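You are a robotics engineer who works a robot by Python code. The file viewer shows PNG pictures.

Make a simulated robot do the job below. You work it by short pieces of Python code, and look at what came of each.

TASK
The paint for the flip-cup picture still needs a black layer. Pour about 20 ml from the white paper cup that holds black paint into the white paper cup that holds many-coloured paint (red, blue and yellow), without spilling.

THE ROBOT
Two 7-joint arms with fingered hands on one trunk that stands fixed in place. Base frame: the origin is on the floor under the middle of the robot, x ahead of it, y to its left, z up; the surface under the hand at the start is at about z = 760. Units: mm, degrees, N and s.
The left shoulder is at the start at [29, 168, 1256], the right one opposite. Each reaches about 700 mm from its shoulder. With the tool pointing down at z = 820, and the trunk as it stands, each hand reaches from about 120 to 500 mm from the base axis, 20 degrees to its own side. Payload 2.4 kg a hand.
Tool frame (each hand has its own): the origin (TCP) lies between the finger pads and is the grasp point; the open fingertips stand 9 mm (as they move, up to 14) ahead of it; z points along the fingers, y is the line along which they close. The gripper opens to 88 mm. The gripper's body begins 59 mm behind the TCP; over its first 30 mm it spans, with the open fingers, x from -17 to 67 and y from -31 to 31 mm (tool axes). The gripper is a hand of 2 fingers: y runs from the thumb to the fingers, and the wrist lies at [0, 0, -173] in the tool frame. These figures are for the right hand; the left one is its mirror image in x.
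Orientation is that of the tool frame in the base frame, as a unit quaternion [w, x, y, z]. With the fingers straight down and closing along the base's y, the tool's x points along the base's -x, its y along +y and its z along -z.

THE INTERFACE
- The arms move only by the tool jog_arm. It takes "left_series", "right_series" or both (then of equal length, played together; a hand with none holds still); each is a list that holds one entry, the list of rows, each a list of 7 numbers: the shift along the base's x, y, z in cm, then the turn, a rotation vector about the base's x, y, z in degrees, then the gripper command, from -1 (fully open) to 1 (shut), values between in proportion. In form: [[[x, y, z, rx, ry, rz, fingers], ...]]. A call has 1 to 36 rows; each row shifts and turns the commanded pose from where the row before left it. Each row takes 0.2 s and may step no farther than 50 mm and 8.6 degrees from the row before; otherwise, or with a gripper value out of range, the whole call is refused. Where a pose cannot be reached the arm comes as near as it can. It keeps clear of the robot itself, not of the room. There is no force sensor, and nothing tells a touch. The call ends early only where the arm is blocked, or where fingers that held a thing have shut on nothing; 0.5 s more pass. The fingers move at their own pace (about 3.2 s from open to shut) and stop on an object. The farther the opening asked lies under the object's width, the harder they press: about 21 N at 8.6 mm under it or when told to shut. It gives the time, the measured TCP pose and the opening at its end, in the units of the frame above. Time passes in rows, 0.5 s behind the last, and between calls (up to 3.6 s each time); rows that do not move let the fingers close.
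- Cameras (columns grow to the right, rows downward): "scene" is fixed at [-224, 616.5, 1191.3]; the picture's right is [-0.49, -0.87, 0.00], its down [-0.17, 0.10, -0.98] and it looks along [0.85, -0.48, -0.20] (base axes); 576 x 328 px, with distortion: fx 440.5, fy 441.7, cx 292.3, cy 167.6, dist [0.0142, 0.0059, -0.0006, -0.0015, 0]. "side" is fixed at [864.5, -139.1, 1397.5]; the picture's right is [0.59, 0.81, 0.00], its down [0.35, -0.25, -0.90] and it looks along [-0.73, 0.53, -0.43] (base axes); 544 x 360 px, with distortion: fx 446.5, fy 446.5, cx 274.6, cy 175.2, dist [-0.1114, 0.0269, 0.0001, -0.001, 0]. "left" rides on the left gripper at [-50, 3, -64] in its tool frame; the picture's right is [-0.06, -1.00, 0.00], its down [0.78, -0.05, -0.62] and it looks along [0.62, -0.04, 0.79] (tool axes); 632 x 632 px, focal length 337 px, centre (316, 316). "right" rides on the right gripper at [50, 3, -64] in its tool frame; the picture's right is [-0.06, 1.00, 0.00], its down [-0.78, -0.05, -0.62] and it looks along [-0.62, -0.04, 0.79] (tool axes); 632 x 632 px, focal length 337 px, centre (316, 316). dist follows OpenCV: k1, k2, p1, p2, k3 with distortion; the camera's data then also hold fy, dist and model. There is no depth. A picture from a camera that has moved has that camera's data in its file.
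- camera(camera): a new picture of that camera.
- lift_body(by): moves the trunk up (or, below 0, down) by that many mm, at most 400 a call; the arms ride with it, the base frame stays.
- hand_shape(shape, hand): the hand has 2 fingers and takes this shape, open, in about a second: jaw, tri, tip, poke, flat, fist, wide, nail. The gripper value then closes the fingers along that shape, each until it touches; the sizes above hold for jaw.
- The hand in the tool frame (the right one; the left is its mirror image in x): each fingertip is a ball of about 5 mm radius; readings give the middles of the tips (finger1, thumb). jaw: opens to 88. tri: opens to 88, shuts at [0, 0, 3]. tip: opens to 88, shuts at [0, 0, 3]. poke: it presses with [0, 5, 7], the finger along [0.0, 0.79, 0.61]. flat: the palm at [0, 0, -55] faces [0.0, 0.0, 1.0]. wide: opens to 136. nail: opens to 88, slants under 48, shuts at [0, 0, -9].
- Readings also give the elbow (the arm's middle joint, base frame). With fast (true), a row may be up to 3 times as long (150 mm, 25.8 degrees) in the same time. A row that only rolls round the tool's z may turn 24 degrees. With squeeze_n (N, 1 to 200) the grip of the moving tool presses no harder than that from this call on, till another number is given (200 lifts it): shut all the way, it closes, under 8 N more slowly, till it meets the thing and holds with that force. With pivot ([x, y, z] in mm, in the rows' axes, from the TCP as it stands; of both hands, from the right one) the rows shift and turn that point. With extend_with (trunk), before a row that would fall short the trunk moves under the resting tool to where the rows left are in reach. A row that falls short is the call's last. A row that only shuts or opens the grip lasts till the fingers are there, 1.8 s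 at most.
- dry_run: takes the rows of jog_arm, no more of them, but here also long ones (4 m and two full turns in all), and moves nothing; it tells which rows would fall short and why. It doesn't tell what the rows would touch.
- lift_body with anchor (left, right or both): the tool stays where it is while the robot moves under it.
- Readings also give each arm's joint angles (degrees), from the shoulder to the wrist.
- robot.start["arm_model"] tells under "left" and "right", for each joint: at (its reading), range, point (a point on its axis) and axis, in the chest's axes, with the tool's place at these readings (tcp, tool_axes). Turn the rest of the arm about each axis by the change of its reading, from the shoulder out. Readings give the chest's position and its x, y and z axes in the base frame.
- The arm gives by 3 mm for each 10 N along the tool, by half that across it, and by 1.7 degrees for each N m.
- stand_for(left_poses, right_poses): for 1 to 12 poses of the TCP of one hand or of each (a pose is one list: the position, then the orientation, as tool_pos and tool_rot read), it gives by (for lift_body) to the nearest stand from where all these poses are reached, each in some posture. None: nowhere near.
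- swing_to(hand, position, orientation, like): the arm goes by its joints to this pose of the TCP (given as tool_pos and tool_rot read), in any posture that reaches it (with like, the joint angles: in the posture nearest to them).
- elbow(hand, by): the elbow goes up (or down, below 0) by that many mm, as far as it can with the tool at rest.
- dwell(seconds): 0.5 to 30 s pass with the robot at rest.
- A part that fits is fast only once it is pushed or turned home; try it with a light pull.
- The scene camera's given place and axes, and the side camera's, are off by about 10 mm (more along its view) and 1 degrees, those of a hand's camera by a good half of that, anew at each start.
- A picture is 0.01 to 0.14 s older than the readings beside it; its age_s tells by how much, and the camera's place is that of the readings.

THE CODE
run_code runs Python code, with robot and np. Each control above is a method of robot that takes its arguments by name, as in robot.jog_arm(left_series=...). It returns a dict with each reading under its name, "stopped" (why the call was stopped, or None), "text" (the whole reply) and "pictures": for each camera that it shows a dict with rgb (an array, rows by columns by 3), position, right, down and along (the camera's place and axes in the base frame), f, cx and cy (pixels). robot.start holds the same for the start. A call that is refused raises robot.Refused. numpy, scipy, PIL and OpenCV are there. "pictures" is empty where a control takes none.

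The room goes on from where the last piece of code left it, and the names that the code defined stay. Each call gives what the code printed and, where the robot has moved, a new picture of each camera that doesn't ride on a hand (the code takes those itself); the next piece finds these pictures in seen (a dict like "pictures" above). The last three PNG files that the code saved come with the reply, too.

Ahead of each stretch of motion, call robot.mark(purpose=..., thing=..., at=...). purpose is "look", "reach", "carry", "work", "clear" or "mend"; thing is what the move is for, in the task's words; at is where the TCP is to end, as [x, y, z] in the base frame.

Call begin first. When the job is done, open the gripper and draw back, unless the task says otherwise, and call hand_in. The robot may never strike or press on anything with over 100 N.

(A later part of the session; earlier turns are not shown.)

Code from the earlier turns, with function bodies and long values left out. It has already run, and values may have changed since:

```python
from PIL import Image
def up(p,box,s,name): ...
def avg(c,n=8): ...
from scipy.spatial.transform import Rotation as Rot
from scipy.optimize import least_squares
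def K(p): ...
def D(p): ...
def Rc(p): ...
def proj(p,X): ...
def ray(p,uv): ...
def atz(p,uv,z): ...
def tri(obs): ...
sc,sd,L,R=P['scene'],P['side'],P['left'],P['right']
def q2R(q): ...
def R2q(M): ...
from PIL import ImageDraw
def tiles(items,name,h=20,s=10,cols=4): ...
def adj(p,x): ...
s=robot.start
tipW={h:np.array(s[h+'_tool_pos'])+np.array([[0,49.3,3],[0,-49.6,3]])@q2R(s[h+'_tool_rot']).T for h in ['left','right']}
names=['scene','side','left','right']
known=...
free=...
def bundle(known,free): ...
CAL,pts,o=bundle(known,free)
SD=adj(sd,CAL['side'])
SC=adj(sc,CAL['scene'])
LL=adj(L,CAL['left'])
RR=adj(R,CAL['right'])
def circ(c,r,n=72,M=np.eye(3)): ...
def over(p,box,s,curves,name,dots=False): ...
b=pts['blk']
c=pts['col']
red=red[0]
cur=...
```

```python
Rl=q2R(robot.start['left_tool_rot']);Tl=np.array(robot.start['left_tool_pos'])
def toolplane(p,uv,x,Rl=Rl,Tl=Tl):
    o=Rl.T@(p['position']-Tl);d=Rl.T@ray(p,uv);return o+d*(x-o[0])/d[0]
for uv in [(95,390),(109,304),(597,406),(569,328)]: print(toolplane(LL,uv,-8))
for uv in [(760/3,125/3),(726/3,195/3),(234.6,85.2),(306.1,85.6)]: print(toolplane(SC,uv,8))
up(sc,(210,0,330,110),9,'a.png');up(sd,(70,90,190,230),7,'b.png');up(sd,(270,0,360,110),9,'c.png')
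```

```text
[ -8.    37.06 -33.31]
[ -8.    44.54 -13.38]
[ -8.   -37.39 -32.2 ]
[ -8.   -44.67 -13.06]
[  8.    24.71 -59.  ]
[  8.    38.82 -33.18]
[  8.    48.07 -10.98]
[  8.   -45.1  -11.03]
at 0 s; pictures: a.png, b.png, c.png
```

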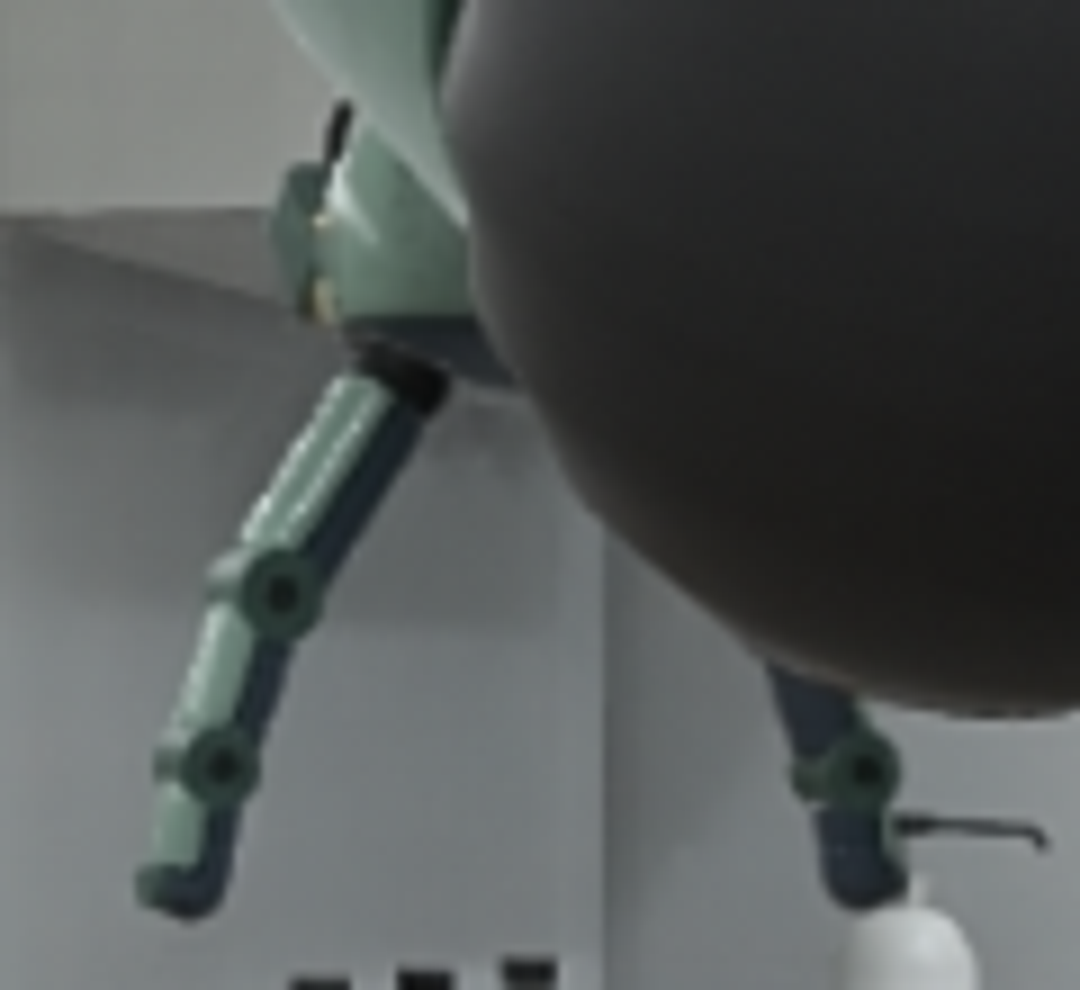

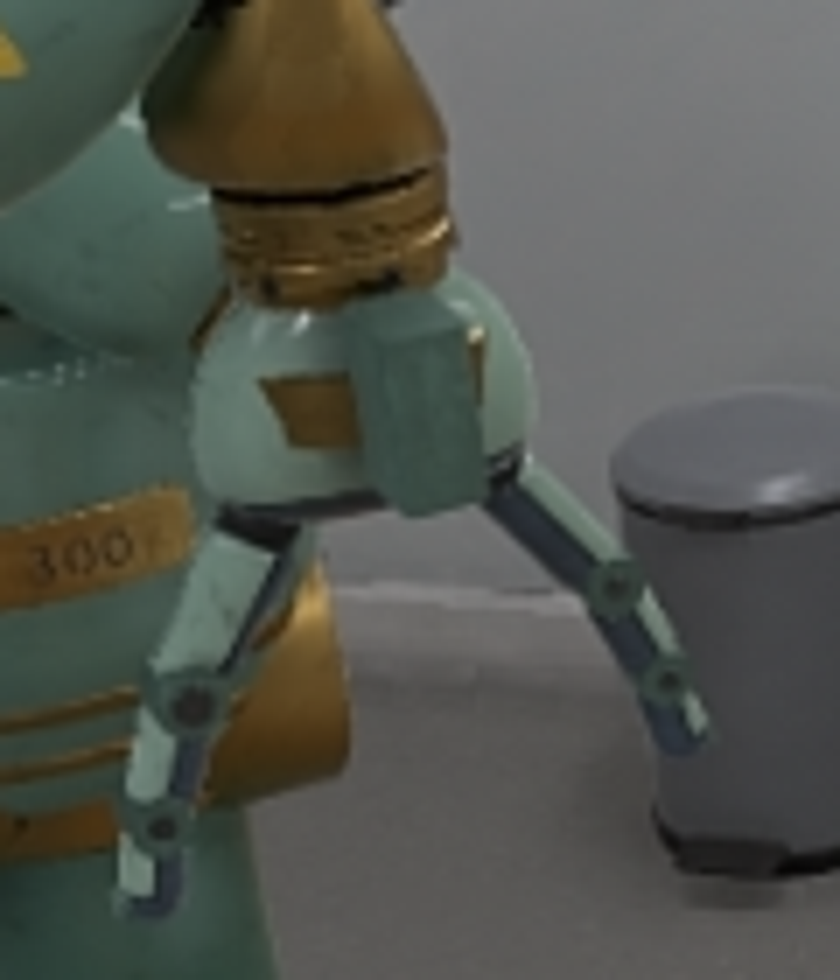

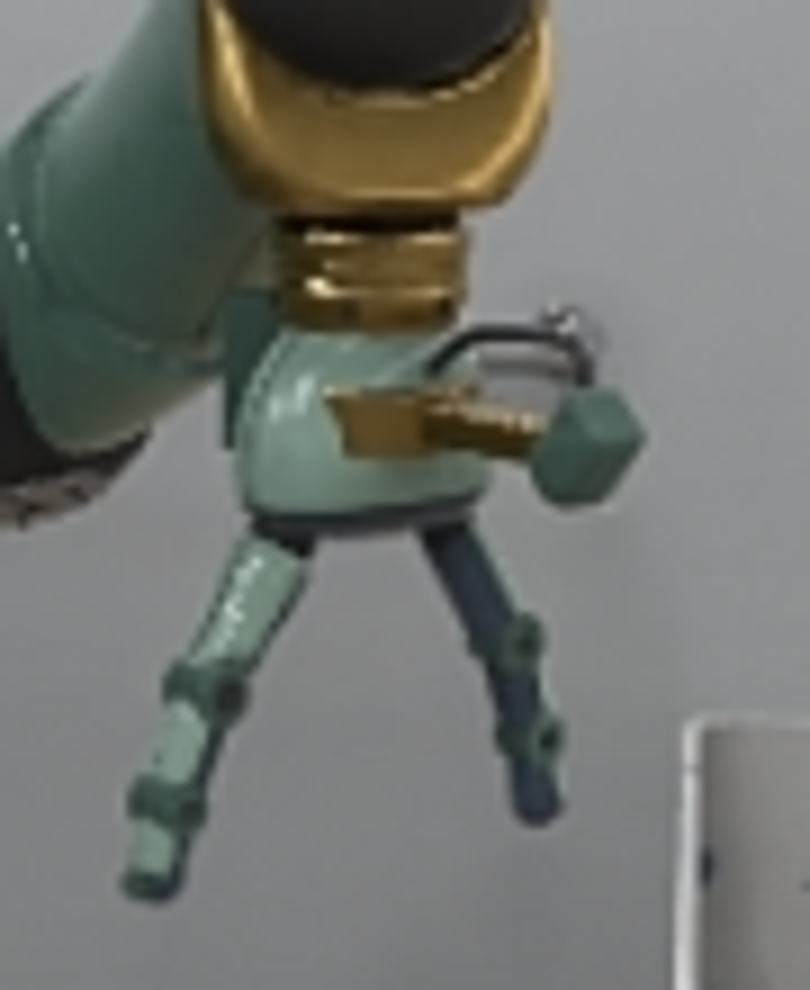

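```python
def RZ(a): return Rot.from_euler('z',a,degrees=True).as_matrix()
def RY(a): return Rot.from_euler('y',a,degrees=True).as_matrix()
def RX(a): return Rot.from_euler('x',a,degrees=True).as_matrix()
Rdown=np.diag([-1.,1,-1])
PHI=10;PITCH=25
Rg=RZ(PHI)@RY(-(90-PITCH))@Rdown
av=RZ(PHI)[:,0];dv=RZ(PHI)[:,1];ez=np.array([0,0,1.])
G=np.array([b[0],b[1],863.])
PRE=G-av*75+ez*22
def rows_from(poses,g):
    out=[]
    for i in range(1,len(poses)):
        (p0,R0),(p1,R1)=poses[i-1],poses[i]
        gg=g[i-1] if hasattr(g,'__len__') else g
        out.append([float(x) for x in list((p1-p0)/10)+list(np.degrees(Rot.from_matrix(R1@R0.T).as_rotvec()))+[gg]])
    return out
def ease(n): t=np.linspace(0,1,n+1); return (1-np.cos(np.pi*t))/2
def slerp(R0,R1,t): return Rot.from_rotvec(Rot.from_matrix(R1@R0.T).as_rotvec()*t).as_matrix()@R0
def bez(Ps,t):
    Ps=[np.array(p,float) for p in Ps]
    while len(Ps)>1: Ps=[a*(1-t)+b*t for a,b in zip(Ps[:-1],Ps[1:])]
    return Ps[0]
def tilt(th): return Rot.from_rotvec(-np.radians(th)*av).as_matrix()
reach=[(bez([Tl,[275,340,990],PRE],t),slerp(Rl,Rg,min(1,t*1.1))) for t in ease(16)]
r=robot.dry_run(left_series=[rows_from(reach,-1)]);print(r['text'])
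lipoff=dv*37+ez*35
lip=np.array([c[0],c[1],930])-dv*12
pl=reach+[(G,Rg),(G+ez*60,Rg)]+[(lip-tilt(th)@lipoff,tilt(th)@Rg) for th in [30,45,55,65]]
r=robot.dry_run(left_series=[rows_from(pl,-1)]);print(r['text'],[k for k in r])
print([p for p,_ in pl[-4:]])
```

```text
every row is in reach
left fingertips at the last pose, as now bent (base frame): [[312.0, 382.0, 885.0], [330.0, 284.0, 885.0]]
every row is in reach
left fingertips at the last pose, as now bent (base frame): [[440.0, 425.0, 905.0], [447.0, 383.0, 995.0]] ['stopped', 'text', 'every row is in reach', 'left fingertips at the last pose, as now bent (base frame)', 'pictures']
[array([442.17, 403.18, 918.19]), array([442.41, 401.84, 931.41]), array([442.23, 402.84, 940.23]), array([441.79, 405.34, 948.74])]
at 0 s; pictures: scene, side
```

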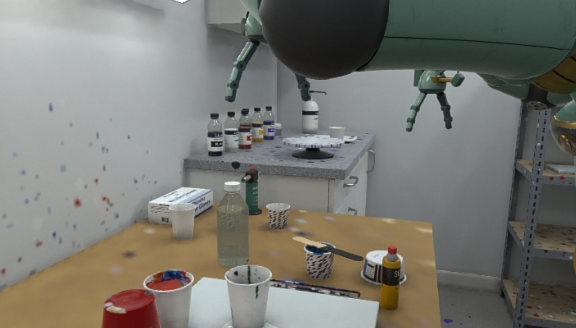

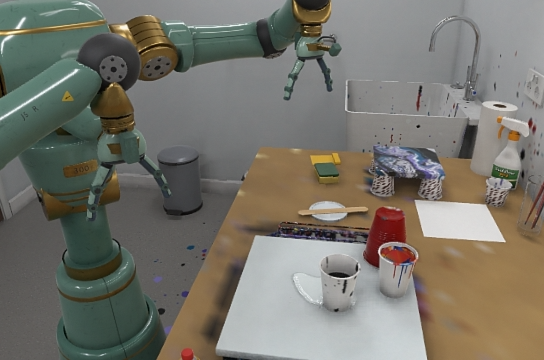

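```python
base_sd=avg('side',16);base_sc=avg('scene',16)
cmd=(Tl.copy(),Rl.copy())
def go(poses,g,**kw):
    global cmd,last
    r=robot.jog_arm(left_series=[rows_from(poses,g)],**kw); cmd=poses[-1]; last=r
    e=np.degrees(Rot.from_matrix(q2R(r['left_tool_rot'])@cmd[1].T).as_rotvec())
    print('t',r['clock'],'stopped',r['stopped'],'pos',r['left_tool_pos'],'err',np.array(r['left_tool_pos'])-cmd[0],e,'w',r['left_grip_width'],r['left_fingertips'],r['left_joint angles'],r['left_elbow'])
    return r
robot.mark(purpose='reach',thing='white paper cup that holds black paint',at=[float(x) for x in G])
r=go(reach,-1)
h1=avg('left',4);r1=r;Image.fromarray(h1['rgb']).save('h1.png')
over(adj(h1,CAL['left']),(0,0,632,632),2,cur,'a.png',1)
```

```text
t 4.2 stopped None pos [319.0, 334.2, 886.2] err [-0.41  0.68  1.2 ] [-0.05 -0.25  0.15] w 88.0 [[-0.2, 48.7, 2.6], [-0.2, -50.8, 3.2]] [-29.4, 22.1, 12.3, 107.5, 5.3, -15.3, 112.1] [-77.7, 276.0, 1029.5]
at 4 s; pictures: scene, side, h1.png, a.png
```

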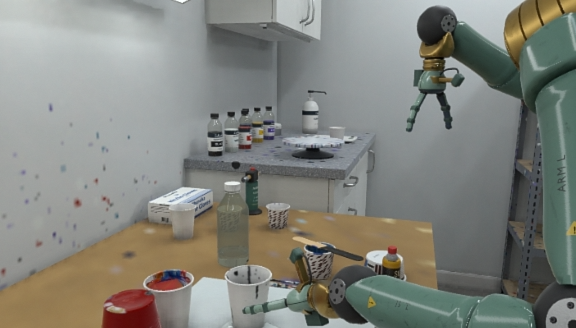

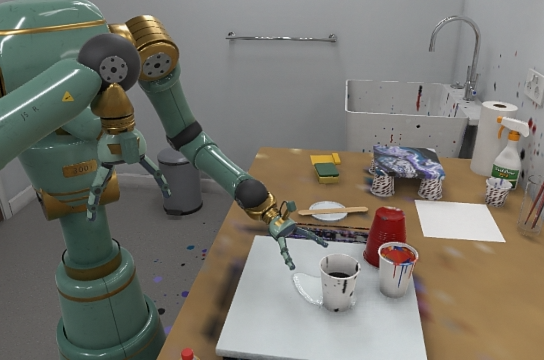

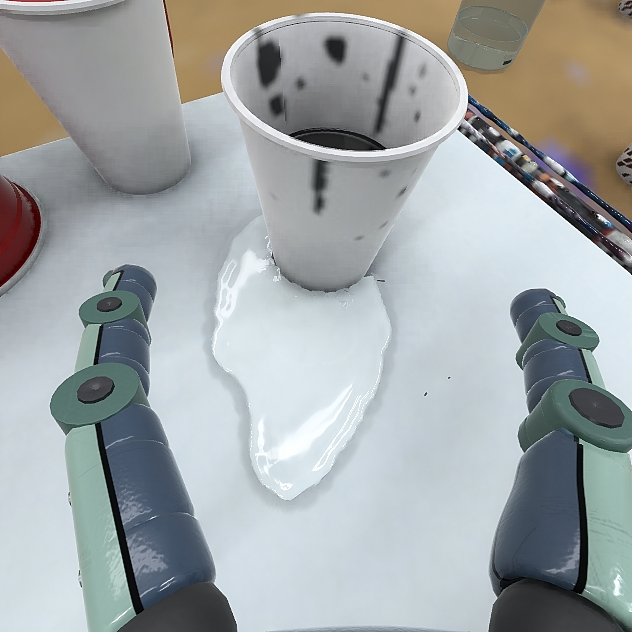

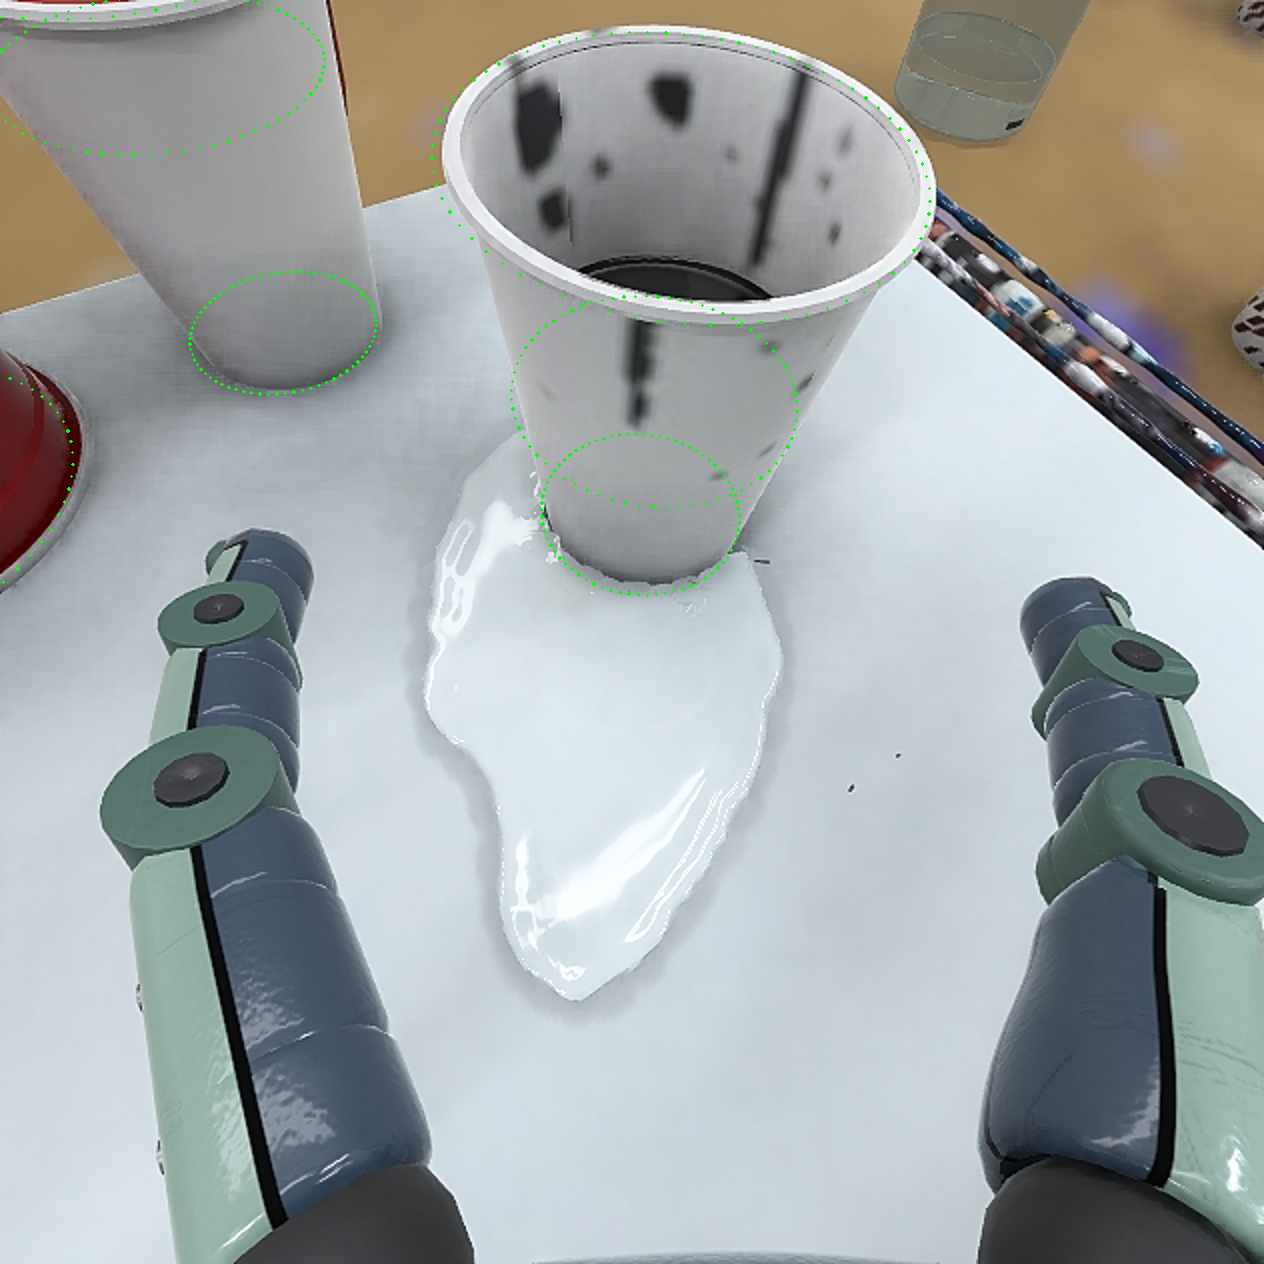

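```python
sd1=avg('side',4);sc1=avg('scene',4)
T1=np.array(r1['left_tool_pos'])+np.array([[0,49.3,3],[0,-49.6,3]])@q2R(r1['left_tool_rot']).T
print(proj(SD,T1),proj(SC,T1))
tiles([(sd1,u) for u in proj(SD,T1)]+[(sc1,u) for u in proj(SC,T1)],'a.png')
up(h1,(210,0,480,180),6,'b.png')
up(h1,(0,0,220,210),5,'c.png')
```

```text
[[325.27 244.89]
 [292.39 266.85]] [[247.09 309.79]
 [300.31 289.68]]
at 4 s; pictures: a.png, b.png, c.png
```

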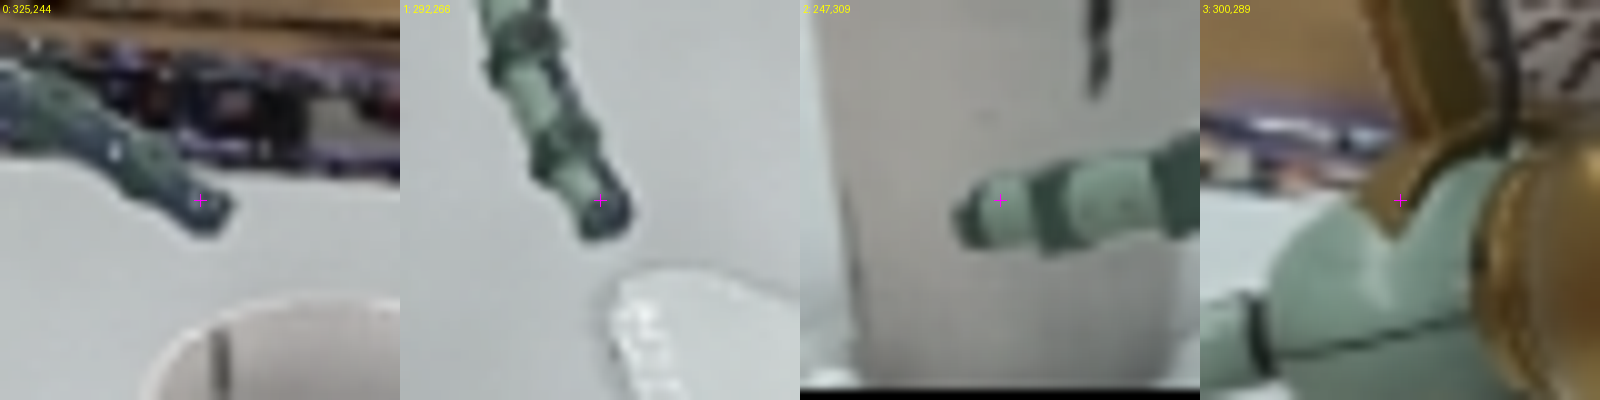

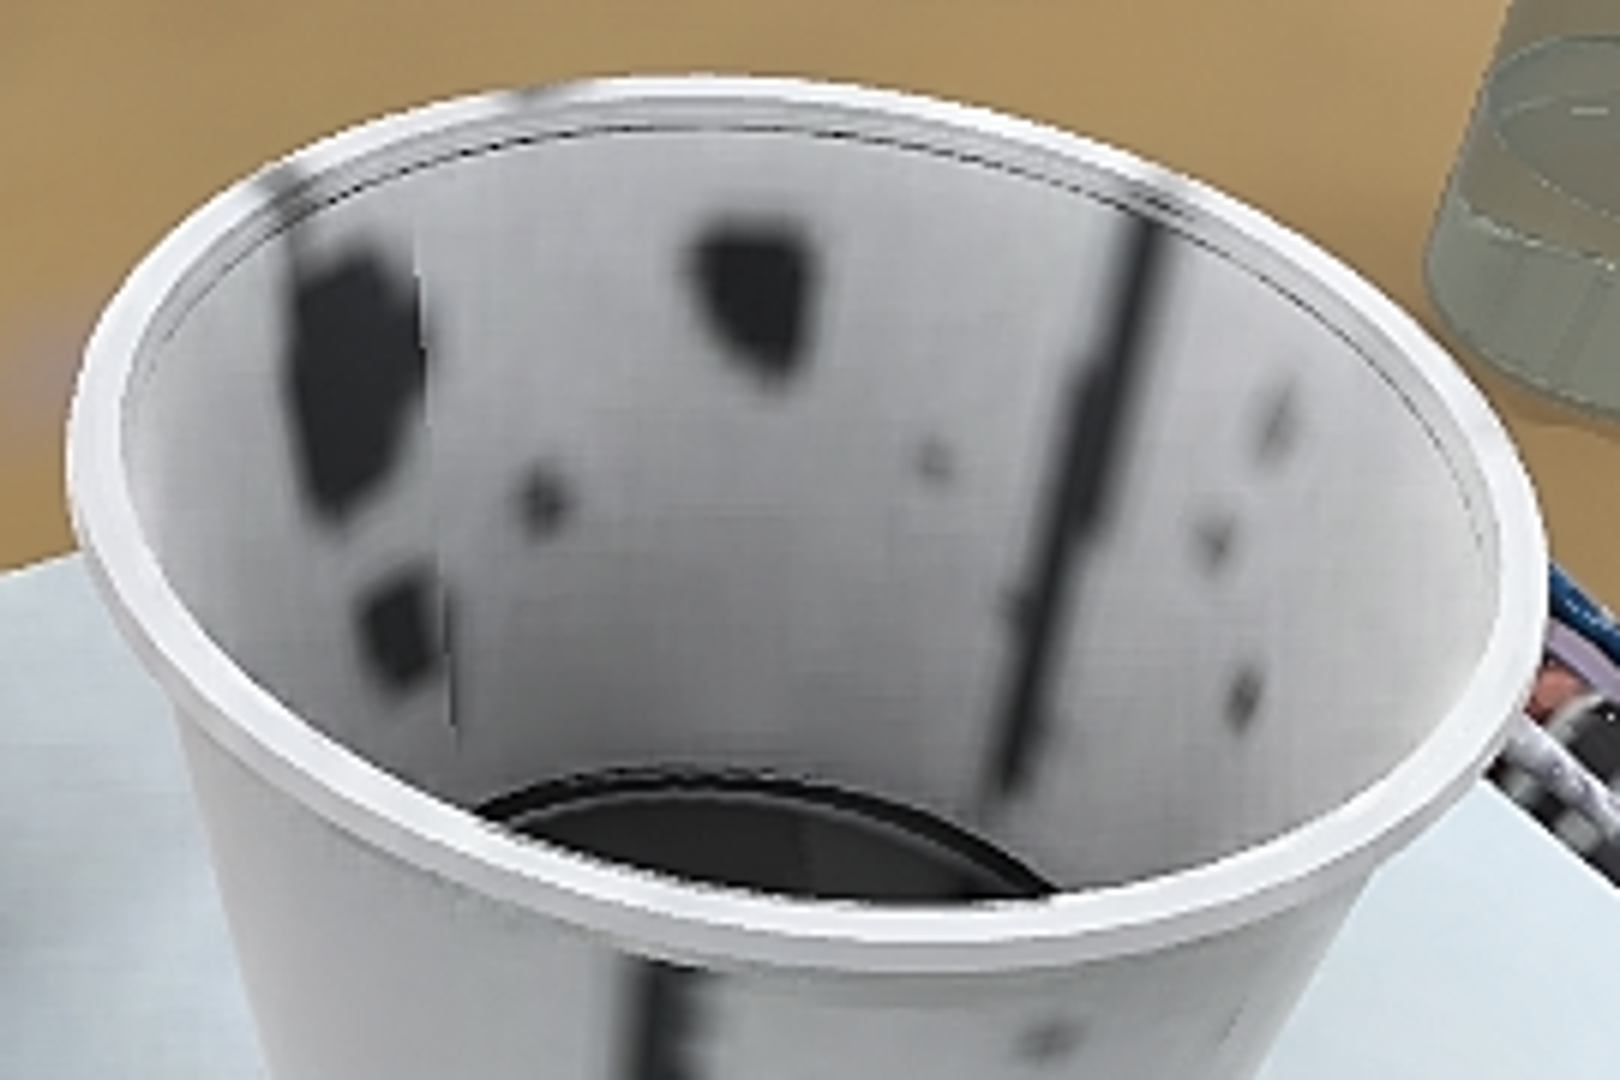

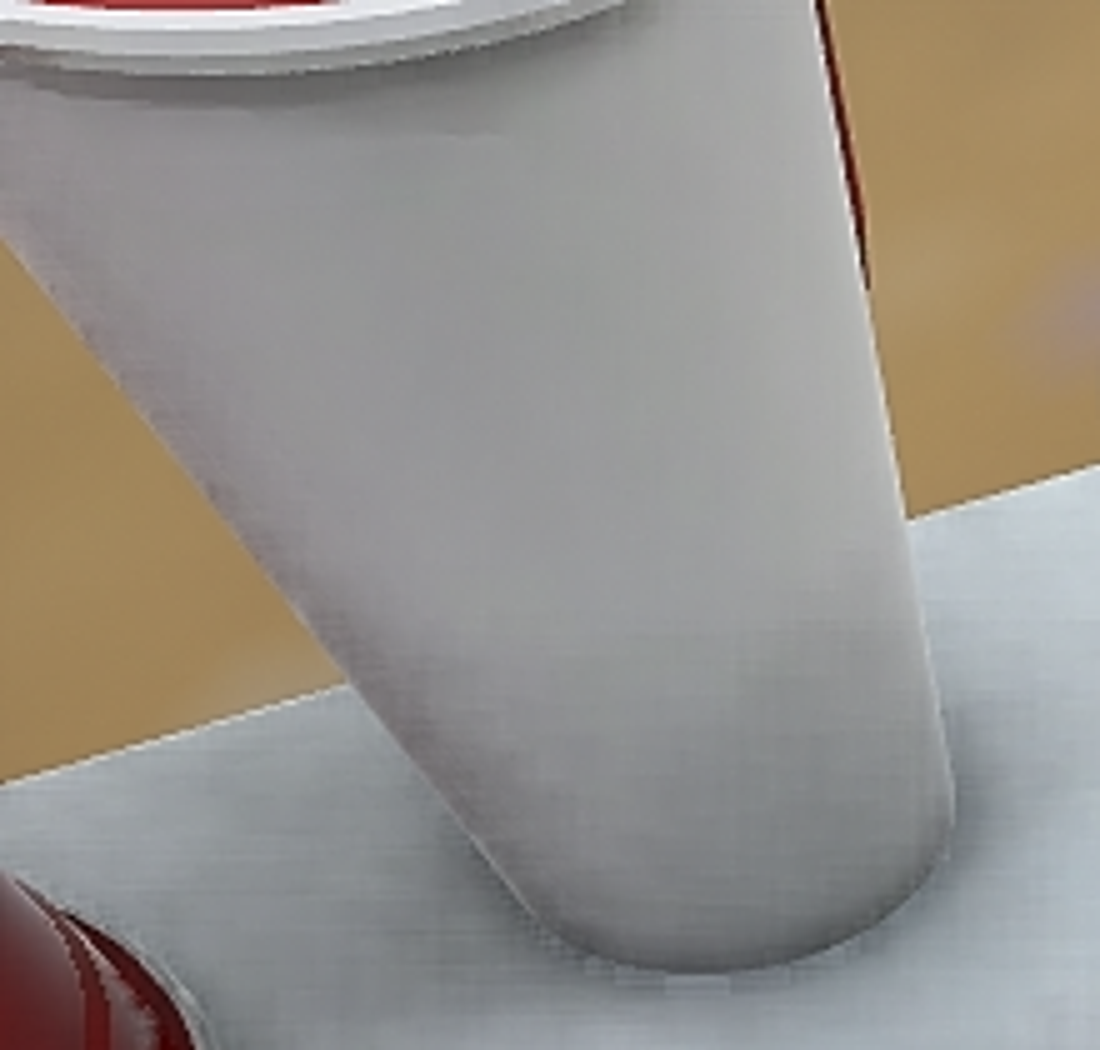

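```python
rimo=np.array([(700,73),(400,112),(200,237),(90,355),(67,450),(110,582),(200,693),(400,823),(600,897),(800,935),(950,940),(1150,915),(1350,845),(1500,720),(1547,590),(1500,435),(1400,325),(1200,195),(1000,112)])/6+(210,0)
wallb=np.array([(175,720),(270,1078),(1380,872),(1262,1078)])/6+(210,0)
wallc=np.array([(0,240),(340,672),(530,920),(812,0),(905,515),(952,790)])/5
botc=np.array([(700,974),(850,945),(600,960)])/5
rimc=np.array([(10,18),(200,31),(400,13)])/5
def cres(p,uvs,cen,r):
    return [np.linalg.norm(atz(p,uv,cen[2])-cen)-r for uv in uvs]
def wres(p,uvs,cen,z0,r0,k):
    out=[]
    for uv in uvs:
        d=ray(p,uv);t=np.linspace(40,320,600);X=p['position']+t[:,None]*d
        out.append(np.min(np.linalg.norm(X[:,:2]-cen[:2],axis=1)-(r0+k*(X[:,2]-z0))))
    return out
known2=known+[('side',sd,T1[0],(325.3,245),.7),('side',sd,T1[1],(292.4,267.2),.7),('scene',sc,T1[0],(246.5,310),1)]
fk=list(free)
def res(x):
    cc={n:x[6*i:6*i+6] for i,n in enumerate(names)}; r=[]
    for n in names: r+=list(cc[n]/(np.array([8,8,14,.8,.8,.8])*(1 if n[0]=='s' else .5)))
    for n,p,X,uv,sg in known2: r+=list((proj(adj(p,cc[n]),X)[0]-uv)/sg)
    q={k:x[24+3*i:27+3*i] for i,k in enumerate(fk)}
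    for k in fk:
        for n,p,uv in free[k]: r+=list((proj(adj(p,cc[n]),q[k])[0]-uv)/.7)
    r+=[(q['A'][2]-q['B'][2]),(q['C'][2]-q['B'][2]),(q['blk'][2]-q['col'][2])/.3]
    ro,r0,k=x[-3:];H=adj(h1,cc['left']);z0=q['B'][2]
    r+=list(np.array(cres(H,rimo,q['blk']+ez*1,ro))/.4)+list(np.array(cres(H,rimc,q['col']+ez*1,ro))/1)
    r+=list(np.array(wres(H,wallb,q['blk'],z0,r0,k)+wres(H,wallc,q['col'],z0,r0,k))/.3)+list(np.array(cres(H,botc,np.r_[q['col'][:2],z0],r0))/.6)
    r+=[(ro-37.7)/.5]
    return np.array(r)
o2=least_squares(res,np.r_[o.x,37.5,26.5,.1]);x=o2.x
CAL={n:x[6*i:6*i+6] for i,n in enumerate(names)};pts={k:x[24+3*i:27+3*i] for i,k in enumerate(fk)}
print(CAL,pts,x[-3:-1],x[-1],o2.cost,o2.fun[-40:],sep='\n')
SD=adj(sd,CAL['side']);SC=adj(sc,CAL['scene']);b=pts['blk']+ez;c=pts['col']+ez
```

```text
{'scene': array([  3.52, -13.06,   5.48,  -0.45,   0.43,   0.7 ]), 'side': array([-2.42, -3.5 ,  9.43,  0.12,  0.19, -0.05]), 'left': array([-6.  ,  1.95,  3.03,  0.15, -0.37,  0.49]), 'right': array([-0.69, -0.82,  3.6 , -0.17,  0.03, -0.18])}
{'A': array([103.25, 352.59, 808.51]), 'B': array([354.74, 102.67, 808.4 ]), 'C': array([605.21, 355.15, 808.73]), 'cap': array([401.21,  34.58, 884.46]), 'blk': array([394.28, 345.83, 896.9 ]), 'col': array([432.5 , 462.42, 896.91])}
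[37.02 25.97]
0.10552729055992004
24.63148003991312
[ 0.58  0.11  0.33 -0.04  1.65  1.27 -2.97  0.11  1.08  0.65  0.5  -0.04 -0.03  0.15 -0.1  -0.61 -0.53 -0.04  0.43 -0.32 -1.8  -1.99  1.48 -0.22
  0.17  0.12 -0.2  -1.07  0.68  0.75 -0.23 -0.53  0.75 -0.08  0.32 -0.42 -0.68  0.86 -0.12 -1.36]
at 4 s; pictures: none, as the robot has not moved
```

```python
G=np.array([b[0],b[1],862.])-av*1.0
robot.mark(purpose='reach',thing='white paper cup that holds black paint',at=[float(x) for x in G])
p0=cmd[0]
r=go([(bez([p0,G-av*35+ez*2,G],t),Rg) for t in ease(8)],-1)
h2=avg('left',3);r2=r;Image.fromarray(h2['rgb']).save('h2.png')
if r['stopped'] is None and np.linalg.norm(np.array(r['left_tool_pos'])-G)<3:
    r=go([cmd]*3,1,squeeze_n=7)
    h3=avg('left',4);r3=r;Image.fromarray(h3['rgb']).save('h3.png');print(r['text'])
```

```text
t 6.3 stopped None pos [391.2, 345.9, 864.5] err [-2.1   0.24  2.5 ] [-0.15 -0.26  0.09] w 88.0 [[-0.2, 48.7, 2.6], [-0.2, -50.8, 3.2]] [-11.9, 24.6, 5.7, 90.1, 7.3, -14.2, 110.1] [-3.0, 281.7, 1010.0]
at 6 s; pictures: scene, side, h2.png
```

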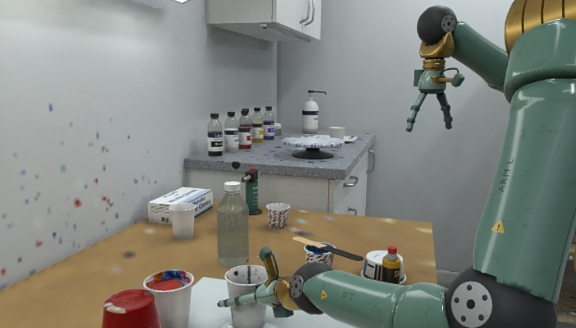

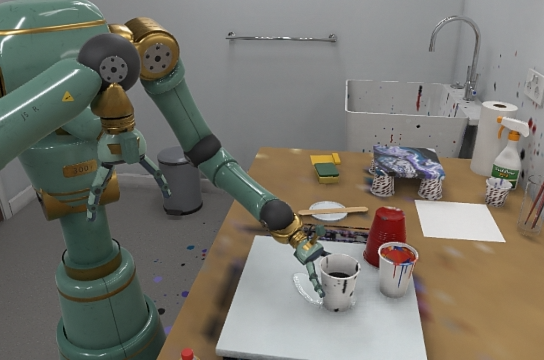

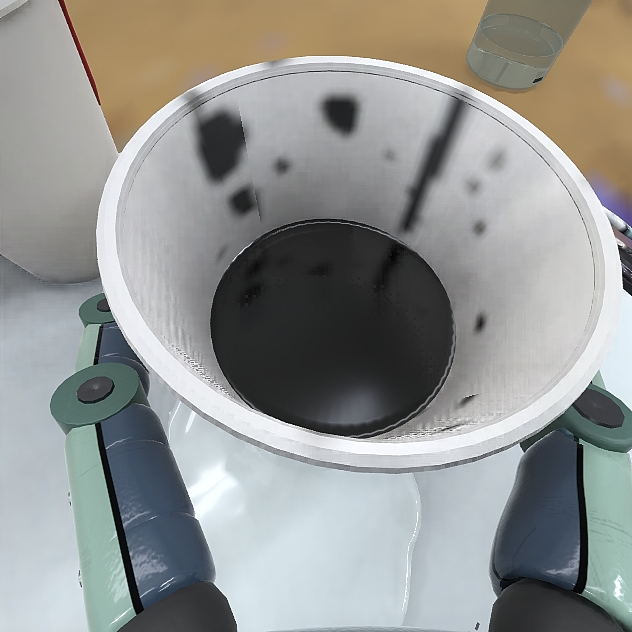

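```python
from scipy.ndimage import map_coordinates, gaussian_filter
h2b=avg('left',4)
print(h2['position'],h2b['position'],np.abs(h2b['rgb'].astype(int)-h2['rgb']).mean())
H2=adj(h2b,CAL['left'])
def liq_edge(p,c0,rmin,rmax,angs,thr=75):
    g=gaussian_filter(p['rgb'].astype(float).mean(2),.6);out=[]
    for a in np.radians(angs):
        t=np.arange(rmax,rmin,-.25);u=c0[0]+t*np.cos(a);v=c0[1]+t*np.sin(a);s=map_coordinates(g,[v-.5,u-.5],order=1)
        i=np.argmax(s<thr)
        if i>0: out.append((u[i],v[i]))
    return np.array(out)
e2=liq_edge(h2b,(333,327),90,135,[a for a in range(0,360,5) if not (70<a<135 or 295<a<315)])
rin=lambda z: 25.97-.4+.1055*(z-808.4)
f=least_squares(lambda x:cres(H2,e2,x,rin(x[2])),[394,346,858],loss='soft_l1',f_scale=.2);print(f.x,np.round(f.fun,1))
over(H2,(0,0,632,632),2,[circ(b,37),circ(b,34.5),circ(f.x,rin(f.x[2]))],'a.png',1)
up(h2b,(190,200,480,460),5,'b.png')
```

```text
[355.5 341.9 938.2] [355.5 341.9 938.2] 4.923201076216419
[394.5  345.78 858.68] [-0.7 -0.9 -0.   0.   0.   0.1  0.   0.1  0.   0.1  0.   0.1  0.   0.   0.  -0.7 -0.  -0.   0.   0.   0.1  0.   0.1  0.1  0.1 -0.   0.   0.   0.
 -0.1 -0.3 -0.4 -0.5 -0.5 -0.   0.1  0.1  0.1  0.2  0.1  0.1 -0.  -0.   0.2  0.   0.  -0.   0.1 -0.4 -0.1  0.   0.1  0.1  0.1  0.1 -0.2 -0.5]
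at 6 s; pictures: a.png, b.png
```

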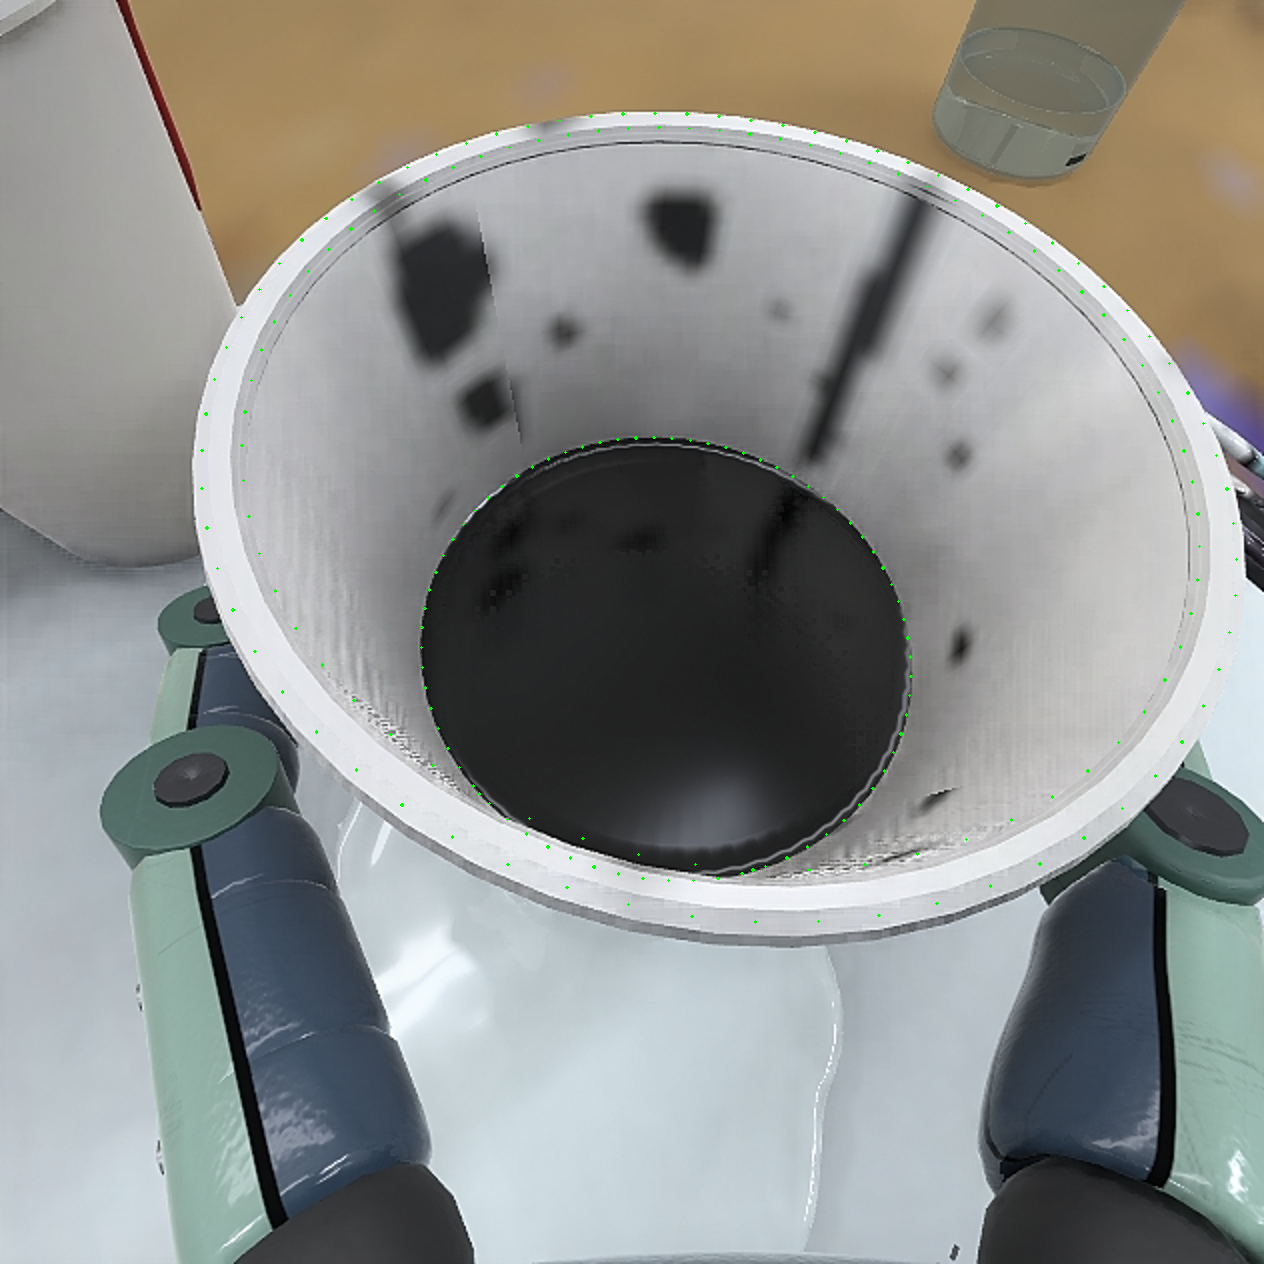

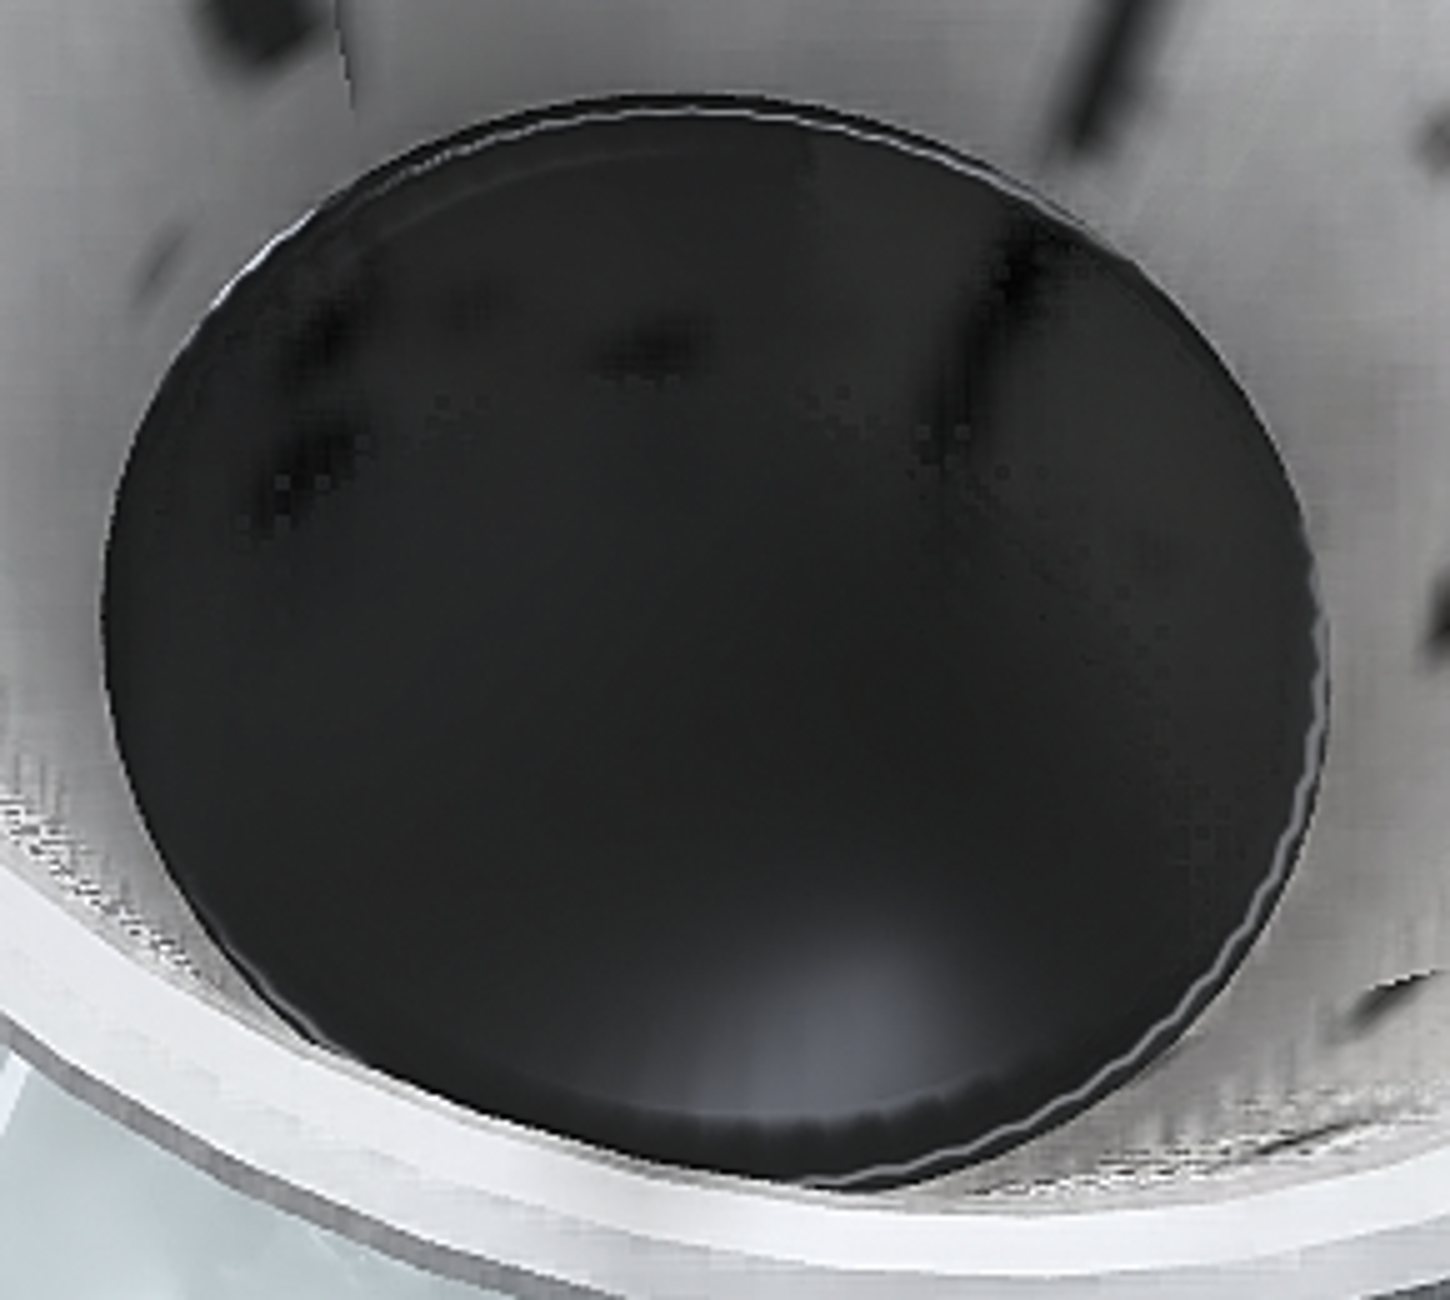

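```python
r=go([cmd]*2,1,squeeze_n=7)
h3=avg('left',4);r3=r;Image.fromarray(h3['rgb']).save('h3.png');print(r['text'])
up(avg('side',3),(270,210,430,330),7,'a.png')
```

```text
t 8.4 stopped None pos [391.7, 345.6, 864.2] err [-1.6  -0.06  2.2 ] [-0.05 -0.25  0.15] w 55.2 [[0.1, 30.2, 4.0], [-0.1, -34.8, 3.0]] [-11.8, 24.5, 5.7, 90.0, 7.3, -14.2, 110.0] [-3.0, 281.7, 1010.0]
clock: 8.4
left_tool_pos: [391.7, 345.6, 864.2]
left_tool_rot: [0.537, -0.075, 0.839, 0.047]
left_grip_width: 55.2
left_shape: jaw
left_fingertips: [[0.1, 30.2, 4.0], [-0.1, -34.8, 3.0]]
left_joint angles: [-11.8, 24.5, 5.7, 90.0, 7.3, -14.2, 110.0]
left_elbow: [-3.0, 281.7, 1010.0]
right_tool_pos: [358.1, 2.7, 1125.7]
right_tool_rot: [-0.001, 0.0, 1.0, -0.003]
right_grip_width: 87.9
right_shape: jaw
right_fingertips: [[-0.4, 49.7, 3.9], [0.5, -48.5, 3.0]]
right_joint angles: [77.0, 15.9, -62.6, 101.9, 79.5, -115.3, -9.8]
right_elbow: [290.1, -217.6, 1201.2]
left joints allow a turn about the tool's z of: [360.0, -150.0]
trunk travel left (down, up): [-485.0, 365.0]
chest position: [11.4, 2.2, 1256.2]
chest axes: [[0.9993, -0.0001, -0.0365], [0.0, 1.0, -0.001], [0.0365, 0.001, 0.9993]]
at 8 s; pictures: scene, side, h3.png, a.png
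```

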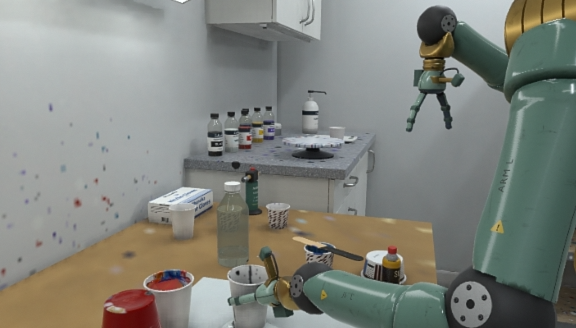

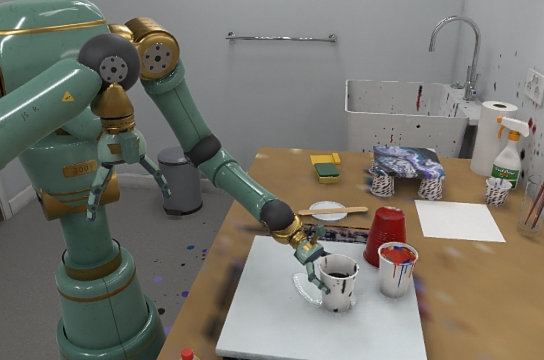

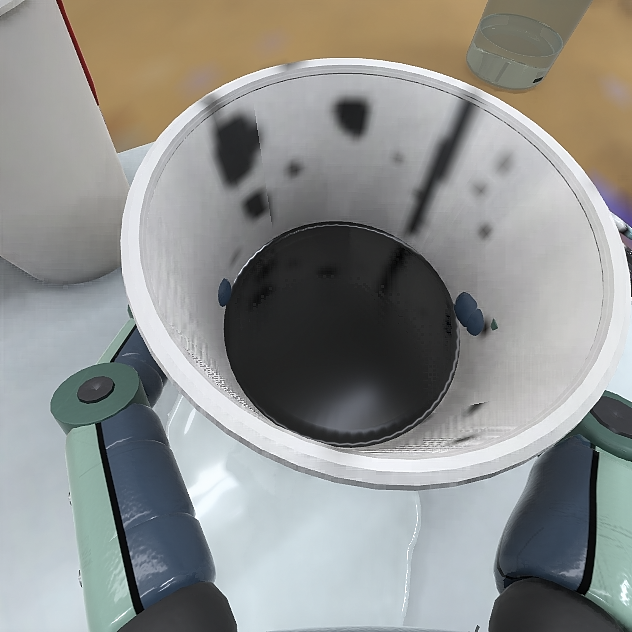

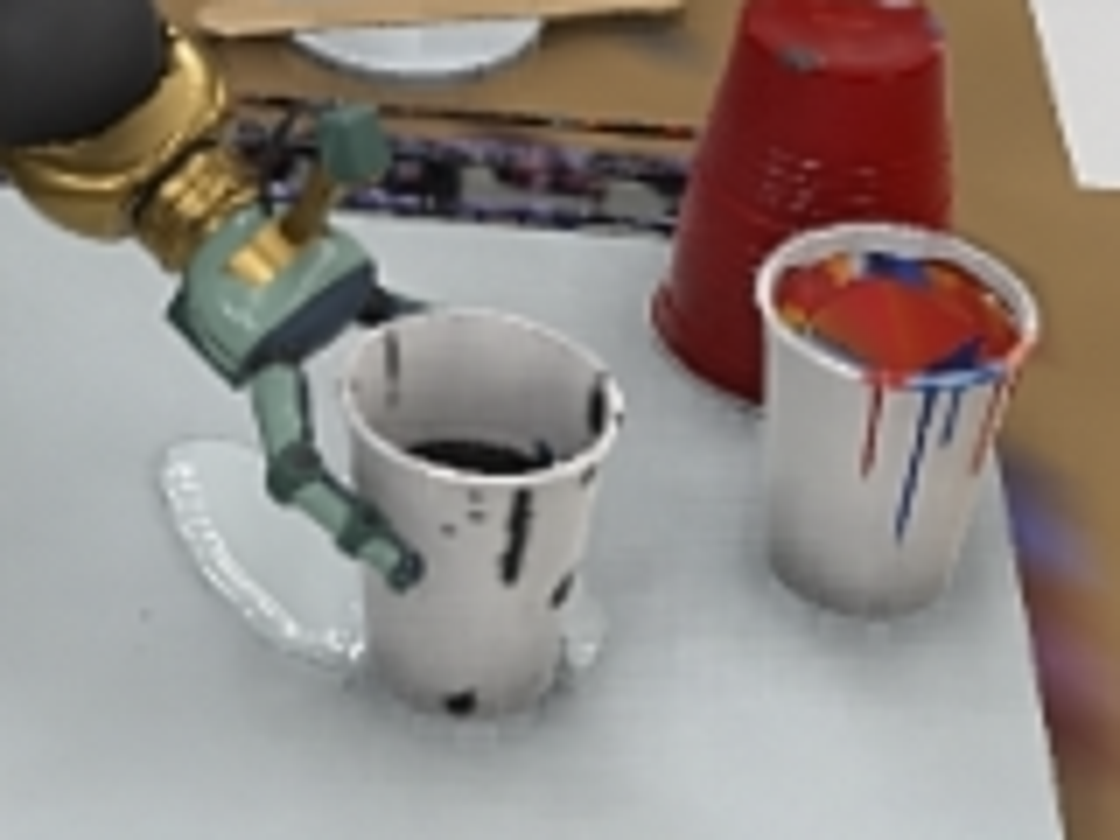

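```python
B0=np.array([394.5,345.75,898.2])   # rim-top centre at rest
ri=lambda h: 25.57+.1055*(89.8+h)     # inner radius, h<=0 under the rim top
def hp(p,s):
    g=np.log(p['rgb'].astype(float).mean(2)+20);return gaussian_filter(g,s)-gaussian_filter(g,s*3+2)
th=np.radians(np.arange(0,360,1.5))
S=np.array([[ri(h)*np.cos(t),ri(h)*np.sin(t),h] for h in np.arange(-32,0,.7) for t in th]+[[q*np.cos(t),q*np.sin(t),0] for q in [35,35.5,36,36.5,37] for t in th])
def samp(I,uv): return map_coordinates(I,[uv[:,1]-.5,uv[:,0]-.5],order=1,mode='nearest')
def pj(p,X):
    Y=(X-p['position'])@Rc(p).T;return Y[:,:2]/Y[:,2:]*p['f']+316
def cuppose(h,c0,M0,sel=None,scales=(8,4,2,1)):
    H=adj(h,CAL['left']);x=np.zeros(6);SS=S if sel is None else S[sel]
    for s in scales:
        ref=samp(hp(h2b,s),pj(H2,B0+SS));I=hp(h,s)
        o=least_squares(lambda x:samp(I,pj(H,c0+x[:3]+SS@(Rot.from_rotvec(np.radians(x[3:])).as_matrix()@M0).T))-ref,x,loss='cauchy',f_scale=.03,diff_step=None,x_scale=1);x=o.x
    return c0+x[:3],Rot.from_rotvec(np.radians(x[3:])).as_matrix()@M0,x,H
c3,M3,x,H3=cuppose(h3,B0-dv*2,np.eye(3));print(c3,x)
over(H3,(0,0,632,632),2,[circ(c3,37.2,M=M3),circ(c3,35,M=M3),circ(c3+M3@[0,0,-39.5],ri(-39.5),M=M3)],'a.png',1)
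# volume model
hs=np.arange(-85,0,.1)+.05
def vol(n,d):   # volume with n.x<=d in cup frame
    r=ri(hs);s=np.hypot(n[0],n[1])+1e-9;u=np.clip((d-n[2]*hs)/s/r,-1,1)
    return np.sum(r*r*(np.pi-np.arccos(u)+u*np.sqrt(1-u*u)))*.1/1000
def cap(t,head=0): t=np.radians(t);n=np.array([-np.sin(t),0,np.cos(t)]);return vol(n,n[0]*35+head)
V0=vol([0,0,1],-40.5);print('V0',V0,[(t,round(V0-cap(t),1),round(V0-cap(t,2),1)) for t in range(48,62)])
```

```text
[392.92 343.34 896.75] [-1.93 -0.44 -1.45  0.07 -3.41  0.9 ]
V0 113.20343531332932 [(48, np.float64(-11.0), np.float64(-20.2)), (49, np.float64(-7.2), np.float64(-16.5)), (50, np.float64(-3.3), np.float64(-12.8)), (51, np.float64(0.7), np.float64(-8.8)), (52, np.float64(4.9), np.float64(-4.8)), (53, np.float64(9.1), np.float64(-0.7)), (54, np.float64(13.6), np.float64(3.6)), (55, np.float64(18.1), np.float64(8.0)), (56, np.float64(22.7), np.float64(12.6)), (57, np.float64(27.3), np.float64(17.2)), (58, np.float64(31.9), np.float64(21.9)), (59, np.float64(36.5), np.float64(26.5)), (60, np.float64(41.0), np.float64(31.1)), (61, np.float64(45.4), np.float64(35.7))]
at 8 s; pictures: a.png
```

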